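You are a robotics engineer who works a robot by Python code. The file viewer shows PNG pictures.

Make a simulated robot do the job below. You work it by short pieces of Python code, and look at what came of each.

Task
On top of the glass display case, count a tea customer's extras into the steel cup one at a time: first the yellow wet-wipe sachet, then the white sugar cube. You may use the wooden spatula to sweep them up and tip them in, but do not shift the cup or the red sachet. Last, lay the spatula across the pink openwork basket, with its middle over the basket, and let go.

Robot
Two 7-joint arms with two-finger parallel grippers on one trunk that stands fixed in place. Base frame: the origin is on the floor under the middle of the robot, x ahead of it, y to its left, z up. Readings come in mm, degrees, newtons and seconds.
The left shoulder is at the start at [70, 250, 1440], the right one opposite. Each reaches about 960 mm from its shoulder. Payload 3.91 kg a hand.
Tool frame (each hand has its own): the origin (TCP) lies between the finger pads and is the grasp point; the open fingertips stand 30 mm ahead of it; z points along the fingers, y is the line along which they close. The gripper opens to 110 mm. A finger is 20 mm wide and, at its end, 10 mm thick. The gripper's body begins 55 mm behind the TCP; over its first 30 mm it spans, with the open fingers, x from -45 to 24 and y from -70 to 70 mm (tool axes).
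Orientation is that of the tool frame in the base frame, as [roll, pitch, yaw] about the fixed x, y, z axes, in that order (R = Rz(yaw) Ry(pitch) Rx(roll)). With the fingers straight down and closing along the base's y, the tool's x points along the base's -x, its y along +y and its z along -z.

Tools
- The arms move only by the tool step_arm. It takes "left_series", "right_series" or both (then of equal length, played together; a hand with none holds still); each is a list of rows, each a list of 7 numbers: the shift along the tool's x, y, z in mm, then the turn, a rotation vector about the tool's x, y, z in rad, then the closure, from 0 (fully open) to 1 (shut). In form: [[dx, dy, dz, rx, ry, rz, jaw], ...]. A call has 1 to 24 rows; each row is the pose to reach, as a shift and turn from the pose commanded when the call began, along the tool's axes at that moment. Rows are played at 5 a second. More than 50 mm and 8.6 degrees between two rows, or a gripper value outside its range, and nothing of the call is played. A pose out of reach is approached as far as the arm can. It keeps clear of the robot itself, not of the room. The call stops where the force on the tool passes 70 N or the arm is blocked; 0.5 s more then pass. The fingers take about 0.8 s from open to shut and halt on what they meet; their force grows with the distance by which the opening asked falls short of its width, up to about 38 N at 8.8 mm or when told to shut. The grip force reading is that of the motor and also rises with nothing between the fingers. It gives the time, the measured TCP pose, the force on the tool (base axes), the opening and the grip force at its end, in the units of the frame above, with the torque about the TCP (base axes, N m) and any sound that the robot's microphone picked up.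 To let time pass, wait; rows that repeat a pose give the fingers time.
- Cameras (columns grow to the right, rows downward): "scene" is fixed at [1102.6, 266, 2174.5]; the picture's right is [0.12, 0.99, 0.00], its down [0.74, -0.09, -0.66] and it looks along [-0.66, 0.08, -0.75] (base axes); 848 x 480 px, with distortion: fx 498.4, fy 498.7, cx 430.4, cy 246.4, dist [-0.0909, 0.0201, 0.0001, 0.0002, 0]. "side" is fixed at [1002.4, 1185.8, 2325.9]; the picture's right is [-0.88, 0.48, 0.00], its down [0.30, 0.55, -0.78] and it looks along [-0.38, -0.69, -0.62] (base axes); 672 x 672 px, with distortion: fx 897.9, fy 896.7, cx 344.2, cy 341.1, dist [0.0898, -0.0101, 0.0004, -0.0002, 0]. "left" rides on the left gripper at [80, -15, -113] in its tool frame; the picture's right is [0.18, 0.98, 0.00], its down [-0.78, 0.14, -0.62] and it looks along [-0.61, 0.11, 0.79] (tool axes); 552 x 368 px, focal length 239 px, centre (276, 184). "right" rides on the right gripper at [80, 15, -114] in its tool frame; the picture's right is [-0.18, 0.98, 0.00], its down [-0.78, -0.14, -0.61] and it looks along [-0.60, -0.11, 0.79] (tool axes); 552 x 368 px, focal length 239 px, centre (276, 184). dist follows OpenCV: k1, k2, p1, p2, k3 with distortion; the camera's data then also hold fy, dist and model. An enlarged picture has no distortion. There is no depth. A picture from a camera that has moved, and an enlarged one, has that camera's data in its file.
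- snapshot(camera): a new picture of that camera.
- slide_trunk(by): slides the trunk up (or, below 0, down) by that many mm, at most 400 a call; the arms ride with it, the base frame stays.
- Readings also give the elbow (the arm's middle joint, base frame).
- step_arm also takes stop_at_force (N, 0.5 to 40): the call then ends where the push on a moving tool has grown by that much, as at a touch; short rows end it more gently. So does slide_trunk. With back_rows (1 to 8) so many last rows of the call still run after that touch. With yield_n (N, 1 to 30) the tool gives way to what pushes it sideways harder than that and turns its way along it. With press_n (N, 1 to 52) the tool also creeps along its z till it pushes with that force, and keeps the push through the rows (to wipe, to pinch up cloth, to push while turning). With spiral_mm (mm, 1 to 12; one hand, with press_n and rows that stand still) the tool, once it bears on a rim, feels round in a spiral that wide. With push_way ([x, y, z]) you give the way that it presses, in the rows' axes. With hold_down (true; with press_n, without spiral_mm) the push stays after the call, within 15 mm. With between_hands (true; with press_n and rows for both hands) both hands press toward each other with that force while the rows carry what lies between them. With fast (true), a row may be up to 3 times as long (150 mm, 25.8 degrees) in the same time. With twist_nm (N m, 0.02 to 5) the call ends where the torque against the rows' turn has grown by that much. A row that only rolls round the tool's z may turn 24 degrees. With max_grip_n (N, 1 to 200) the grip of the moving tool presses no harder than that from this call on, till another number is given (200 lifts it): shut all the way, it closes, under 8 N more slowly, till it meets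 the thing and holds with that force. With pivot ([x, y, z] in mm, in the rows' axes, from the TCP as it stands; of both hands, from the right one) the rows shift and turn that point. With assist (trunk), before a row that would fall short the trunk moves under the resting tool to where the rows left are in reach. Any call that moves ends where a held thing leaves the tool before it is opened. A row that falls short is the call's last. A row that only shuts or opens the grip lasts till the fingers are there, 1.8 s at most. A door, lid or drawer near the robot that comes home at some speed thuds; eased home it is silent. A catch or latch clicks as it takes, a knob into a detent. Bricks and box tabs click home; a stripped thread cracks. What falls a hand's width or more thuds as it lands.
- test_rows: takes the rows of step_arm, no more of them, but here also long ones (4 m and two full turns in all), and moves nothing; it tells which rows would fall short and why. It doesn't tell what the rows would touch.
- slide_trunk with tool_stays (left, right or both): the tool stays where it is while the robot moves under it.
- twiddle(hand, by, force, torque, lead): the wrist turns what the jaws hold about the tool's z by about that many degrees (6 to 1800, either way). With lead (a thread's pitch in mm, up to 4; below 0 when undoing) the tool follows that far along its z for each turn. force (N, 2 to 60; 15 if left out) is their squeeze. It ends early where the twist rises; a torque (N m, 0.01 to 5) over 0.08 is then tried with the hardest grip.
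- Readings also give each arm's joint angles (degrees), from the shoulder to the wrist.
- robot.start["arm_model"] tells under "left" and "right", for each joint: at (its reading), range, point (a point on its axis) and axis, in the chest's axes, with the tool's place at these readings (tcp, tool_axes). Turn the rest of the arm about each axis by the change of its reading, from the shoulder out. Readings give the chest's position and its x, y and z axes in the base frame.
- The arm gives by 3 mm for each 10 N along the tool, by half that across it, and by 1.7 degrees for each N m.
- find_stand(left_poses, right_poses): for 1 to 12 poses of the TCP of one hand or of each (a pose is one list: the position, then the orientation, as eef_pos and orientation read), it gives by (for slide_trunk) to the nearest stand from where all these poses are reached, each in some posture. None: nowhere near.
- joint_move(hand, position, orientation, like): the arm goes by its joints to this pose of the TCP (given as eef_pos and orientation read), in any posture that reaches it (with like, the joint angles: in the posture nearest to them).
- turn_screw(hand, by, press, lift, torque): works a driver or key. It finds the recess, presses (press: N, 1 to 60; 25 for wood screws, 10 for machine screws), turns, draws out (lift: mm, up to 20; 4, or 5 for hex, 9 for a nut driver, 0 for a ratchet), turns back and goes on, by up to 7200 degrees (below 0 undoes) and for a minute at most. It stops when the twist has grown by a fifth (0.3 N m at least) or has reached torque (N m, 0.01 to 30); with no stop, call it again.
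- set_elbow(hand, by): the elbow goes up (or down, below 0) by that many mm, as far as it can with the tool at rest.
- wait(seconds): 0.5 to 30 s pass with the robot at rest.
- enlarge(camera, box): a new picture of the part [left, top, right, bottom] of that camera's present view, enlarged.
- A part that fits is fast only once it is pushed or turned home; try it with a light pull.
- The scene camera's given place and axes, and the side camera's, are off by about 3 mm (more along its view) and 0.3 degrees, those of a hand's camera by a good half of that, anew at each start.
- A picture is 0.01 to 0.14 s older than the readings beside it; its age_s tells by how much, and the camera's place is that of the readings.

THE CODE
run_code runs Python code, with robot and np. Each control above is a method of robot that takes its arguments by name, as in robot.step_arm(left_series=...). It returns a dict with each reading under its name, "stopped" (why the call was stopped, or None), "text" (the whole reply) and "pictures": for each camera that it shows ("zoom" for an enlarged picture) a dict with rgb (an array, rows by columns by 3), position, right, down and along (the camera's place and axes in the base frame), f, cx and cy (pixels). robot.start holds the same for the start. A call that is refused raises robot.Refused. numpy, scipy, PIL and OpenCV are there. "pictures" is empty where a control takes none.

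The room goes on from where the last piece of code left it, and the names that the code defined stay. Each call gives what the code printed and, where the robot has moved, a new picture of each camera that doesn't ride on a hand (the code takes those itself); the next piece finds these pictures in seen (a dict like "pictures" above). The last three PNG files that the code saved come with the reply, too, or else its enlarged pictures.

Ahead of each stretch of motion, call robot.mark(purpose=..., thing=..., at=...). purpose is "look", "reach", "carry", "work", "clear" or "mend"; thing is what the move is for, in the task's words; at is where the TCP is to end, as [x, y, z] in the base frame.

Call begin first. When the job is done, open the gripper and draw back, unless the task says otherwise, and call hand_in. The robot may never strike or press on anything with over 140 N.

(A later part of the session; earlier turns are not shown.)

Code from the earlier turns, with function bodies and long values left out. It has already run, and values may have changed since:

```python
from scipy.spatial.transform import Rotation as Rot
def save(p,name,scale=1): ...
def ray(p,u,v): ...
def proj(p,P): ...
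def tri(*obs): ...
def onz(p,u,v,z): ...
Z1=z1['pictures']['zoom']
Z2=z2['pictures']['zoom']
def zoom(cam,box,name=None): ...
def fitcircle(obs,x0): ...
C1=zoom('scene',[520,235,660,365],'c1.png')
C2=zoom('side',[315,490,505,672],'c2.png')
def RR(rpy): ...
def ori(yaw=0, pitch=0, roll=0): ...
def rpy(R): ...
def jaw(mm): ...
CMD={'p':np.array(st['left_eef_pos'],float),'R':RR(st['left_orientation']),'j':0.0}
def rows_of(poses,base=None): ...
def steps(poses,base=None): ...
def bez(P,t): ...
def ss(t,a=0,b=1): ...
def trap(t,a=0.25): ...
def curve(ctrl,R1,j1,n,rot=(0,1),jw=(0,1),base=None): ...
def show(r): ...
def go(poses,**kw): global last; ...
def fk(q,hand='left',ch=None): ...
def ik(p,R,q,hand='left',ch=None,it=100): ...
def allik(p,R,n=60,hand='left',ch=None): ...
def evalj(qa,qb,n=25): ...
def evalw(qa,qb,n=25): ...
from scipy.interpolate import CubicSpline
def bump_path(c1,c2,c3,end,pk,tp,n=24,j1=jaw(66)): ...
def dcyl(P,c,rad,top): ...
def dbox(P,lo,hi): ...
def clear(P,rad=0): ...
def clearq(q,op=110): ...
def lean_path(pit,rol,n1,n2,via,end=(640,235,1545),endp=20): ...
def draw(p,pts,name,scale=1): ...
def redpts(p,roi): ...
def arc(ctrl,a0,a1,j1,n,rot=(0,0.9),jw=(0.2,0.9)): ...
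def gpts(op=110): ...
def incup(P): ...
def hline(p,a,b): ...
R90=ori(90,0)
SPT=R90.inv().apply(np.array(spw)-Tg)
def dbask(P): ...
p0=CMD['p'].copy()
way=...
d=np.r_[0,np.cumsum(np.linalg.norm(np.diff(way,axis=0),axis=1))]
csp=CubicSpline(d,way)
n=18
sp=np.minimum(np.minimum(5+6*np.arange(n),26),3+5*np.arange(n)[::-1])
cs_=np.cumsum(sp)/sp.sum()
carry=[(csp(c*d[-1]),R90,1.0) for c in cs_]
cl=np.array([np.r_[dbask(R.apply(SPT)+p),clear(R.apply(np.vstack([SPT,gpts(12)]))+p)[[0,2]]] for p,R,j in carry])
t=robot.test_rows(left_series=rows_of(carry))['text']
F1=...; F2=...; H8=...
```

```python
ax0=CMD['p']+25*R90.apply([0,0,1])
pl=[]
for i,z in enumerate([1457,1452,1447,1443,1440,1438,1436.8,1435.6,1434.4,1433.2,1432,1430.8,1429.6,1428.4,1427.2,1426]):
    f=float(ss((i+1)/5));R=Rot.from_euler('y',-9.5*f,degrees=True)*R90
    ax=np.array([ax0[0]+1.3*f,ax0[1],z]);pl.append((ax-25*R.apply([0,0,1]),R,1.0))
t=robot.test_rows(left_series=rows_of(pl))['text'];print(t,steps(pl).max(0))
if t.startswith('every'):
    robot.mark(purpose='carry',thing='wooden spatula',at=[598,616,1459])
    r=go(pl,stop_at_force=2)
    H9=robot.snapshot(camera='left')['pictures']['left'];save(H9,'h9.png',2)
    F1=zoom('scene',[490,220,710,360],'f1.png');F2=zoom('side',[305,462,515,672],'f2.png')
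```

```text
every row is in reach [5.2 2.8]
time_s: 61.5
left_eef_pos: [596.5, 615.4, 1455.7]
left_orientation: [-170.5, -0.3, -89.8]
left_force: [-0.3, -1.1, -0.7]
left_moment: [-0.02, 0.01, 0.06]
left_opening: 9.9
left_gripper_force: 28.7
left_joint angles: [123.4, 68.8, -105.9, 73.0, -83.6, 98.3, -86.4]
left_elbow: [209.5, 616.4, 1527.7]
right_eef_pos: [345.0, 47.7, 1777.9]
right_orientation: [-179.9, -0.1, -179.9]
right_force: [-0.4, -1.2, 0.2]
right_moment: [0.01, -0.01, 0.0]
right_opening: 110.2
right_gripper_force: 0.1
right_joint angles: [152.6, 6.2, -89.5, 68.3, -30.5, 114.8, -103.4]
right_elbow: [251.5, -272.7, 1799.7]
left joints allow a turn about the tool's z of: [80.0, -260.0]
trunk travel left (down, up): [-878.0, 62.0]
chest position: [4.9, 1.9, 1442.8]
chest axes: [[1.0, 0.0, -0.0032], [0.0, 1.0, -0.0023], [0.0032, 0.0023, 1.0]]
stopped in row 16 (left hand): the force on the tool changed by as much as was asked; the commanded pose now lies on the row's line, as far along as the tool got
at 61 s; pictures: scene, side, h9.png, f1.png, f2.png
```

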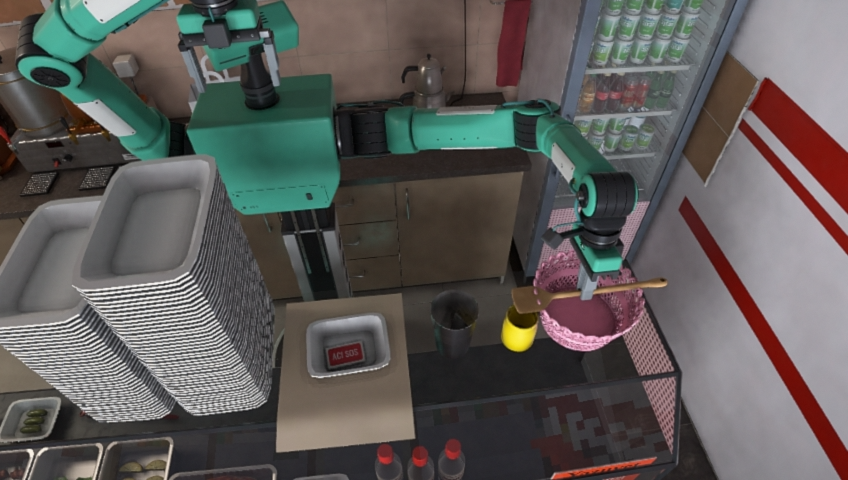

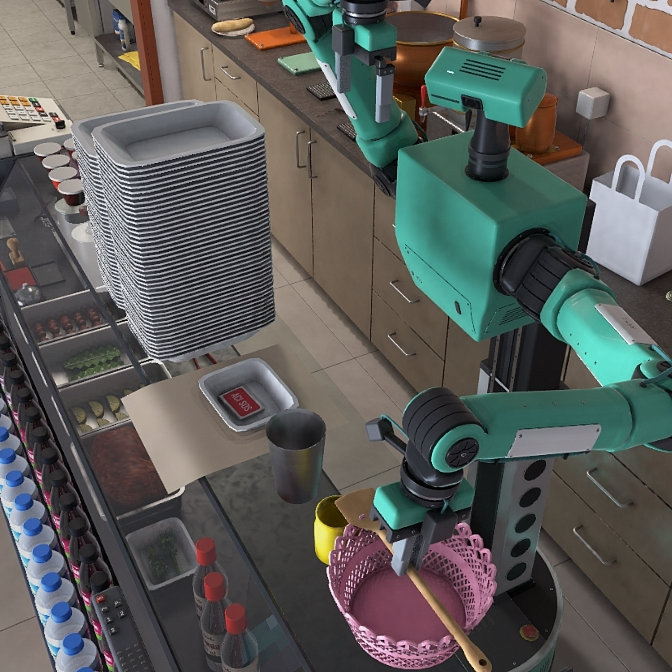

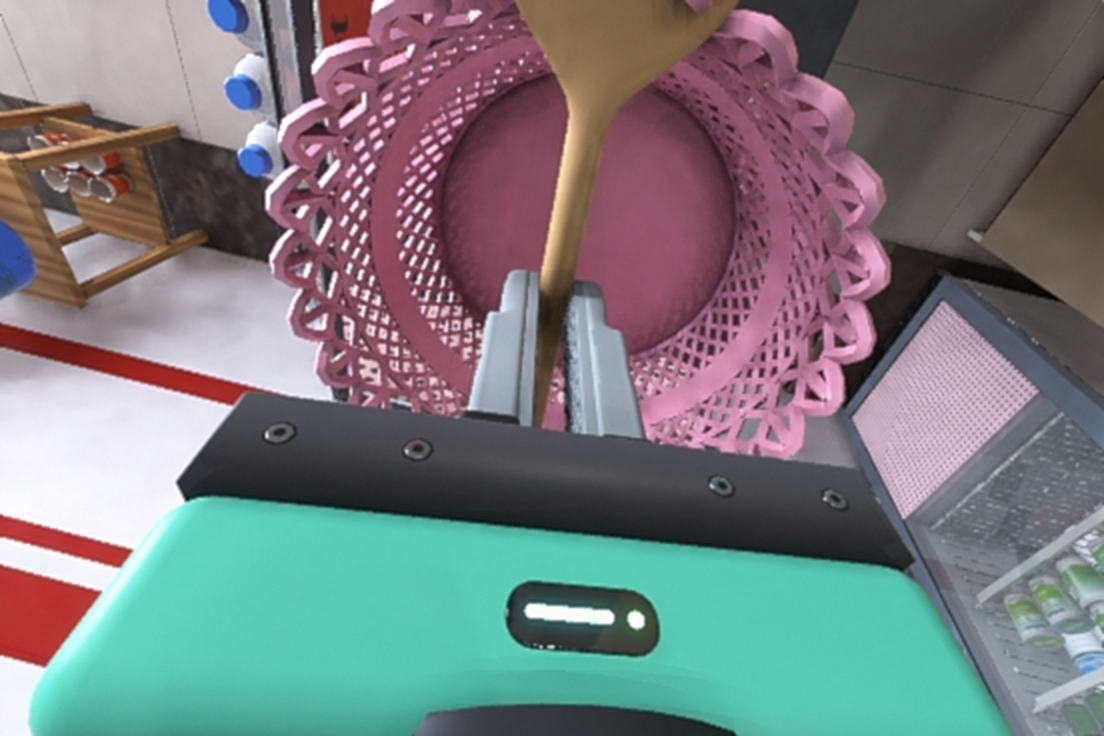

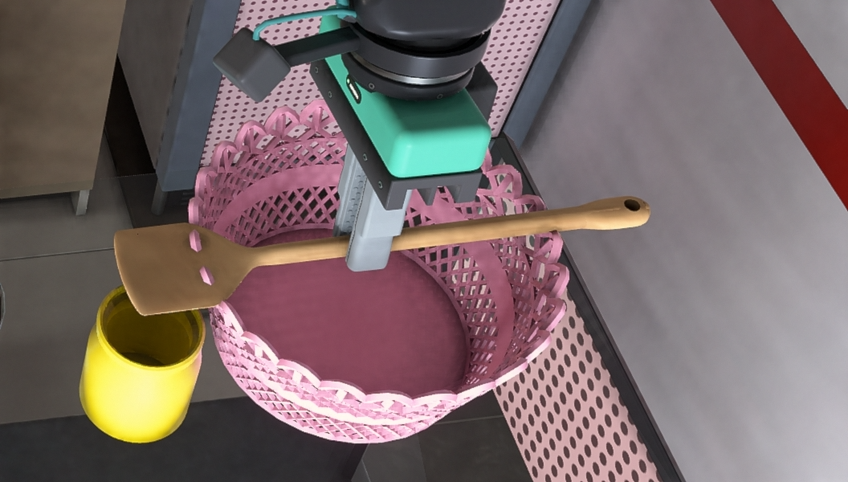

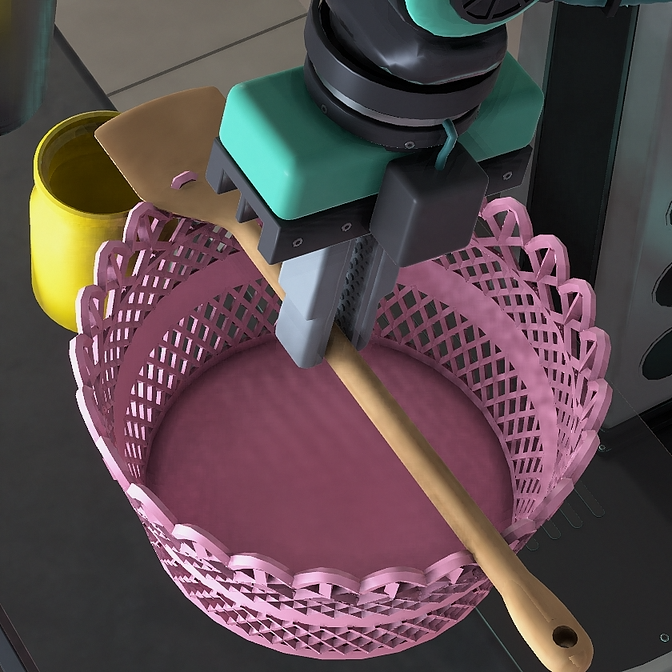

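```python
Rr=Rot.from_euler('y',-9.5,degrees=True)*R90
CMD.update(p=np.array(last['left_eef_pos']),R=Rr,j=1.0)
robot.mark(purpose='clear',thing='wooden spatula',at=[545,595,1580])
p0=CMD['p'].copy()
r=go([(p0,Rr,jaw(16)),(p0,Rr,jaw(26)),(p0,Rr,jaw(36))])
up=-Rr.apply([0,0,1])
pa=curve([p0+60*up,p0+100*up+[-5,-4,0],(545,595,1580)],Rr,0.0,9,jw=(0.3,1))
t=robot.test_rows(left_series=rows_of(pa))['text'];print(t,steps(pa).max(0))
if r['stopped'] is None and t.startswith('every') and r['left_opening']>28:
    r=go(pa)
H10=robot.snapshot(camera='left')['pictures']['left'];save(H10,'h10.png',2)
F1=zoom('scene',[490,220,710,360],'f1.png');F2=zoom('side',[305,462,515,672],'f2.png')
```

```text
time_s: 62.4
left_eef_pos: [596.5, 615.3, 1455.4]
left_orientation: [-170.5, 0.0, -90.0]
left_force: [-0.4, 0.2, 0.5]
left_mean force: [0.23, 0.26, 0.18]
left_moment: [0.04, -0.01, 0.02]
left_opening: 36.5
left_gripper_force: 0.2
left_joint angles: [123.3, 68.7, -105.9, 73.0, -83.8, 98.4, -86.4]
left_elbow: [209.5, 616.4, 1527.7]
right_eef_pos: [344.4, 47.4, 1778.2]
right_orientation: [-179.9, -0.1, -179.9]
right_force: [0.0, 0.2, 0.3]
right_mean force: [-0.1, -0.04, -0.16]
right_moment: [-0.02, 0.04, 0.04]
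right_opening: 110.2
right_gripper_force: 0.0
right_joint angles: [152.6, 6.2, -89.5, 68.3, -30.5, 114.8, -103.3]
right_elbow: [252.3, -273.7, 1799.5]
left joints allow a turn about the tool's z of: [80.0, -260.0]
trunk travel left (down, up): [-878.0, 62.0]
chest position: [4.6, 1.7, 1442.8]
chest axes: [[1.0, 0.0, -0.003], [0.0, 1.0, -0.0021], [0.003, 0.0021, 1.0]]
every row is in reach [20.7  0. ]
time_s: 64.8
left_eef_pos: [545.7, 596.5, 1579.6]
left_orientation: [-170.3, 0.0, -89.9]
left_force: [0.6, -0.8, -0.9]
left_moment: [0.02, 0.0, 0.0]
left_opening: 110.0
left_gripper_force: 0.1
left_joint angles: [134.2, 66.7, -101.5, 72.8, -83.1, 113.2, -83.8]
left_elbow: [197.2, 606.9, 1563.7]
right_eef_pos: [344.9, 47.5, 1778.0]
right_orientation: [-179.9, -0.1, -179.9]
right_force: [-0.2, -0.5, 0.3]
right_moment: [-0.02, 0.01, 0.0]
right_opening: 110.2
right_gripper_force: 0.1
right_joint angles: [152.5, 6.3, -89.5, 68.7, -30.5, 114.5, -103.3]
right_elbow: [253.3, -271.5, 1799.8]
left joints allow a turn about the tool's z of: [80.0, -250.0]
trunk travel left (down, up): [-878.0, 62.0]
chest position: [4.6, 3.4, 1443.5]
chest axes: [[1.0, 0.0, -0.003], [0.0, 1.0, -0.0021], [0.003, 0.0021, 1.0]]
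at 65 s; pictures: scene, side, h10.png, f1.png, f2.png
```

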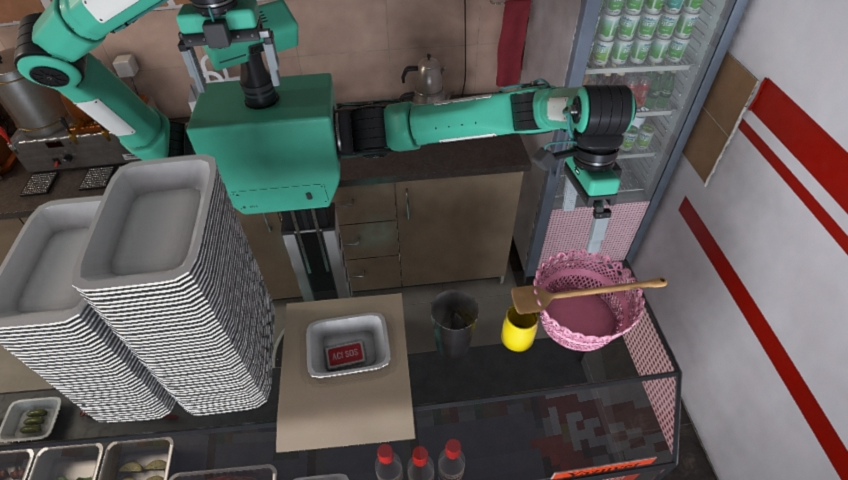

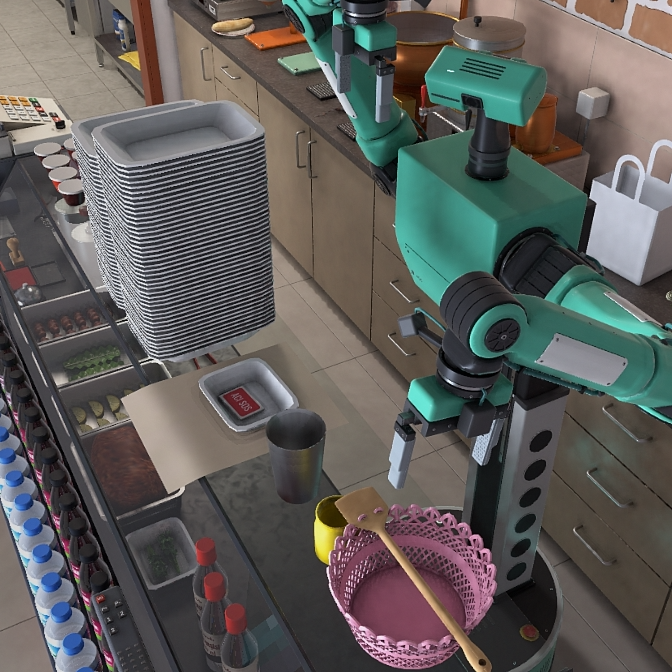

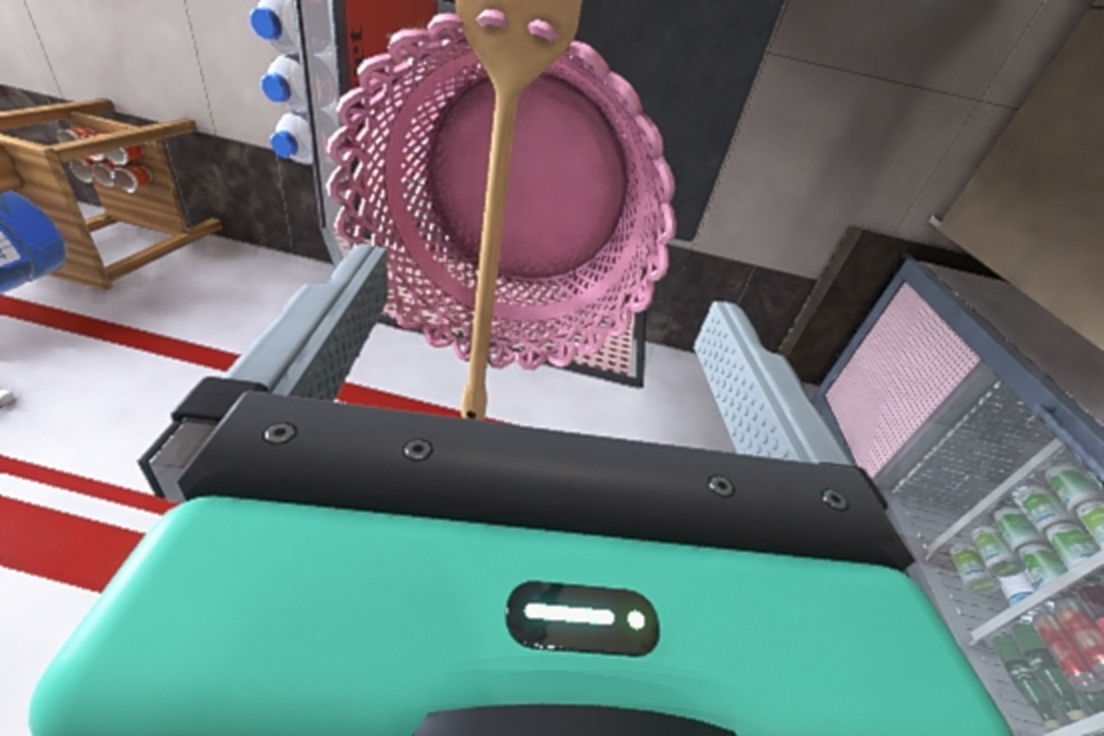

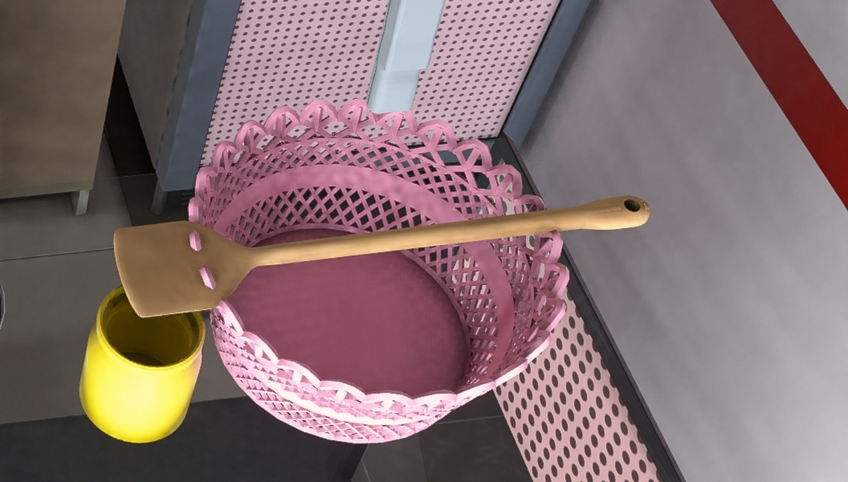

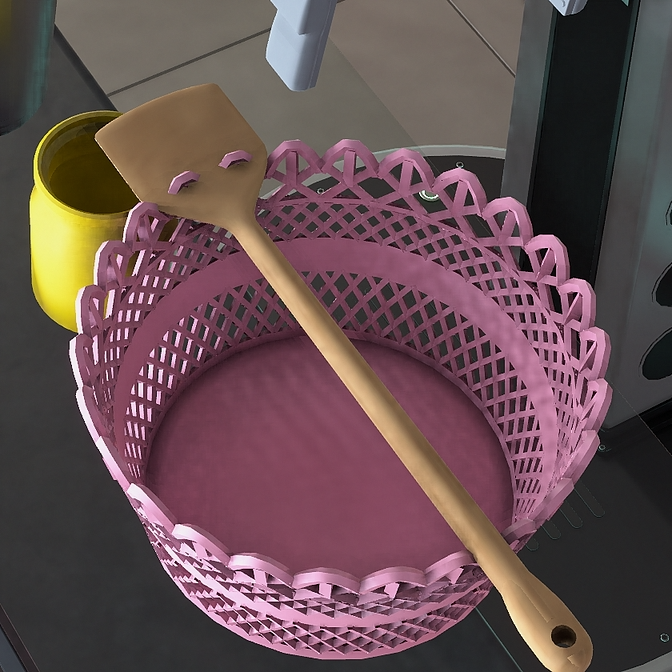

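```python
hole=tri((F1,632,205),(F2,564,636))[0];b1=tri((F1,117,231),(F2,215,84))[0];b2=tri((F1,140,316),(F2,96,134))[0]
tip=(b1+b2)/2;u=(hole-tip)/np.linalg.norm(hole-tip);end=hole+10*u
print('tip',b1,b2,'hole',hole,'middle',(tip+end)/2,'basket centre (600,626)')
Z1e=zoom('scene',[270,260,480,460]);Z2e=zoom('side',[120,340,360,560])
print(redpts(Z2,(265,150,410,260)),redpts(Z2e,(265,150,410,260)))
def blend(a,b): return (0.5*np.asarray(a['rgb'],float)+0.5*np.asarray(b['rgb'],float))
save(blend(Z1,Z1e),'cmp1.png');save(blend(Z2,Z2e),'cmp2.png')
```

```text
tip [ 574.4  486.3 1427.8] [ 630.4  485.7 1426.8] hole [ 601.5  770.5 1439.4] middle [ 601.9  633.3 1433.5] basket centre (600,626)
((630.5546875, 162.7637939453125), (35.72654724121094, 61.53270721435547), 7.35891056060791) ((629.8366088867188, 163.89041137695312), (35.895755767822266, 61.50693893432617), 7.060506343841553)
at 65 s; pictures: cmp1.png, cmp2.png
```

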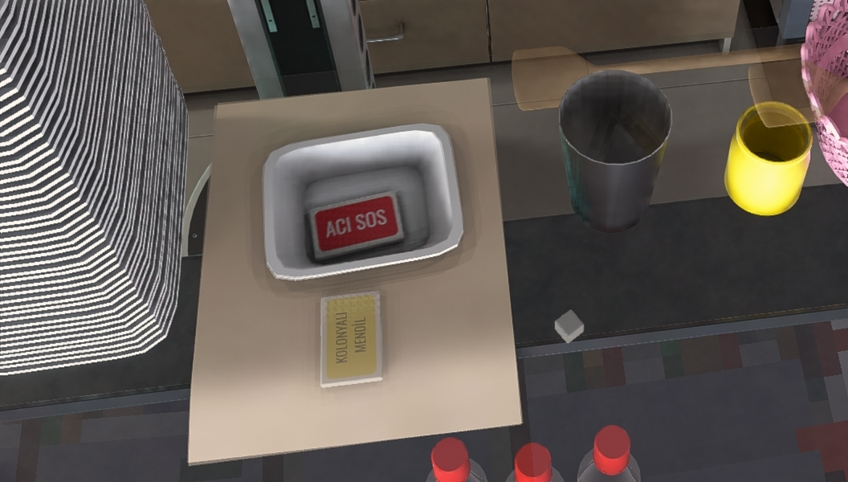

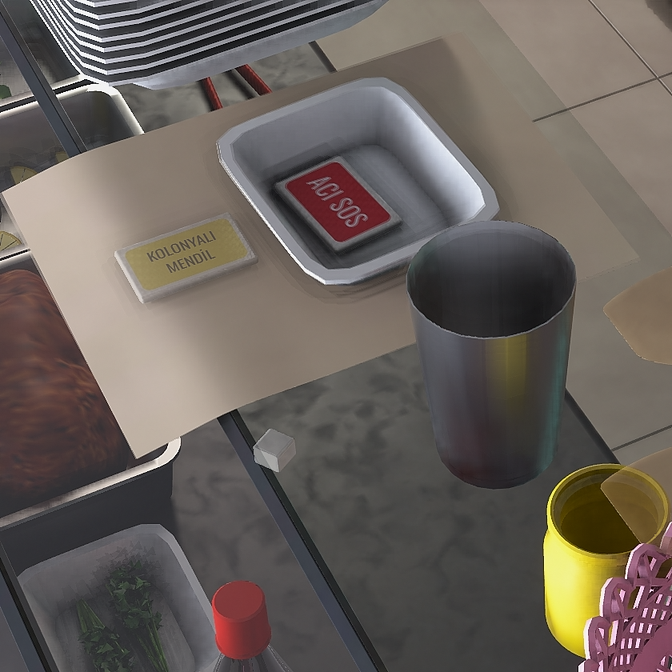

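Request:
hand_in()

```text
Handed in.
```

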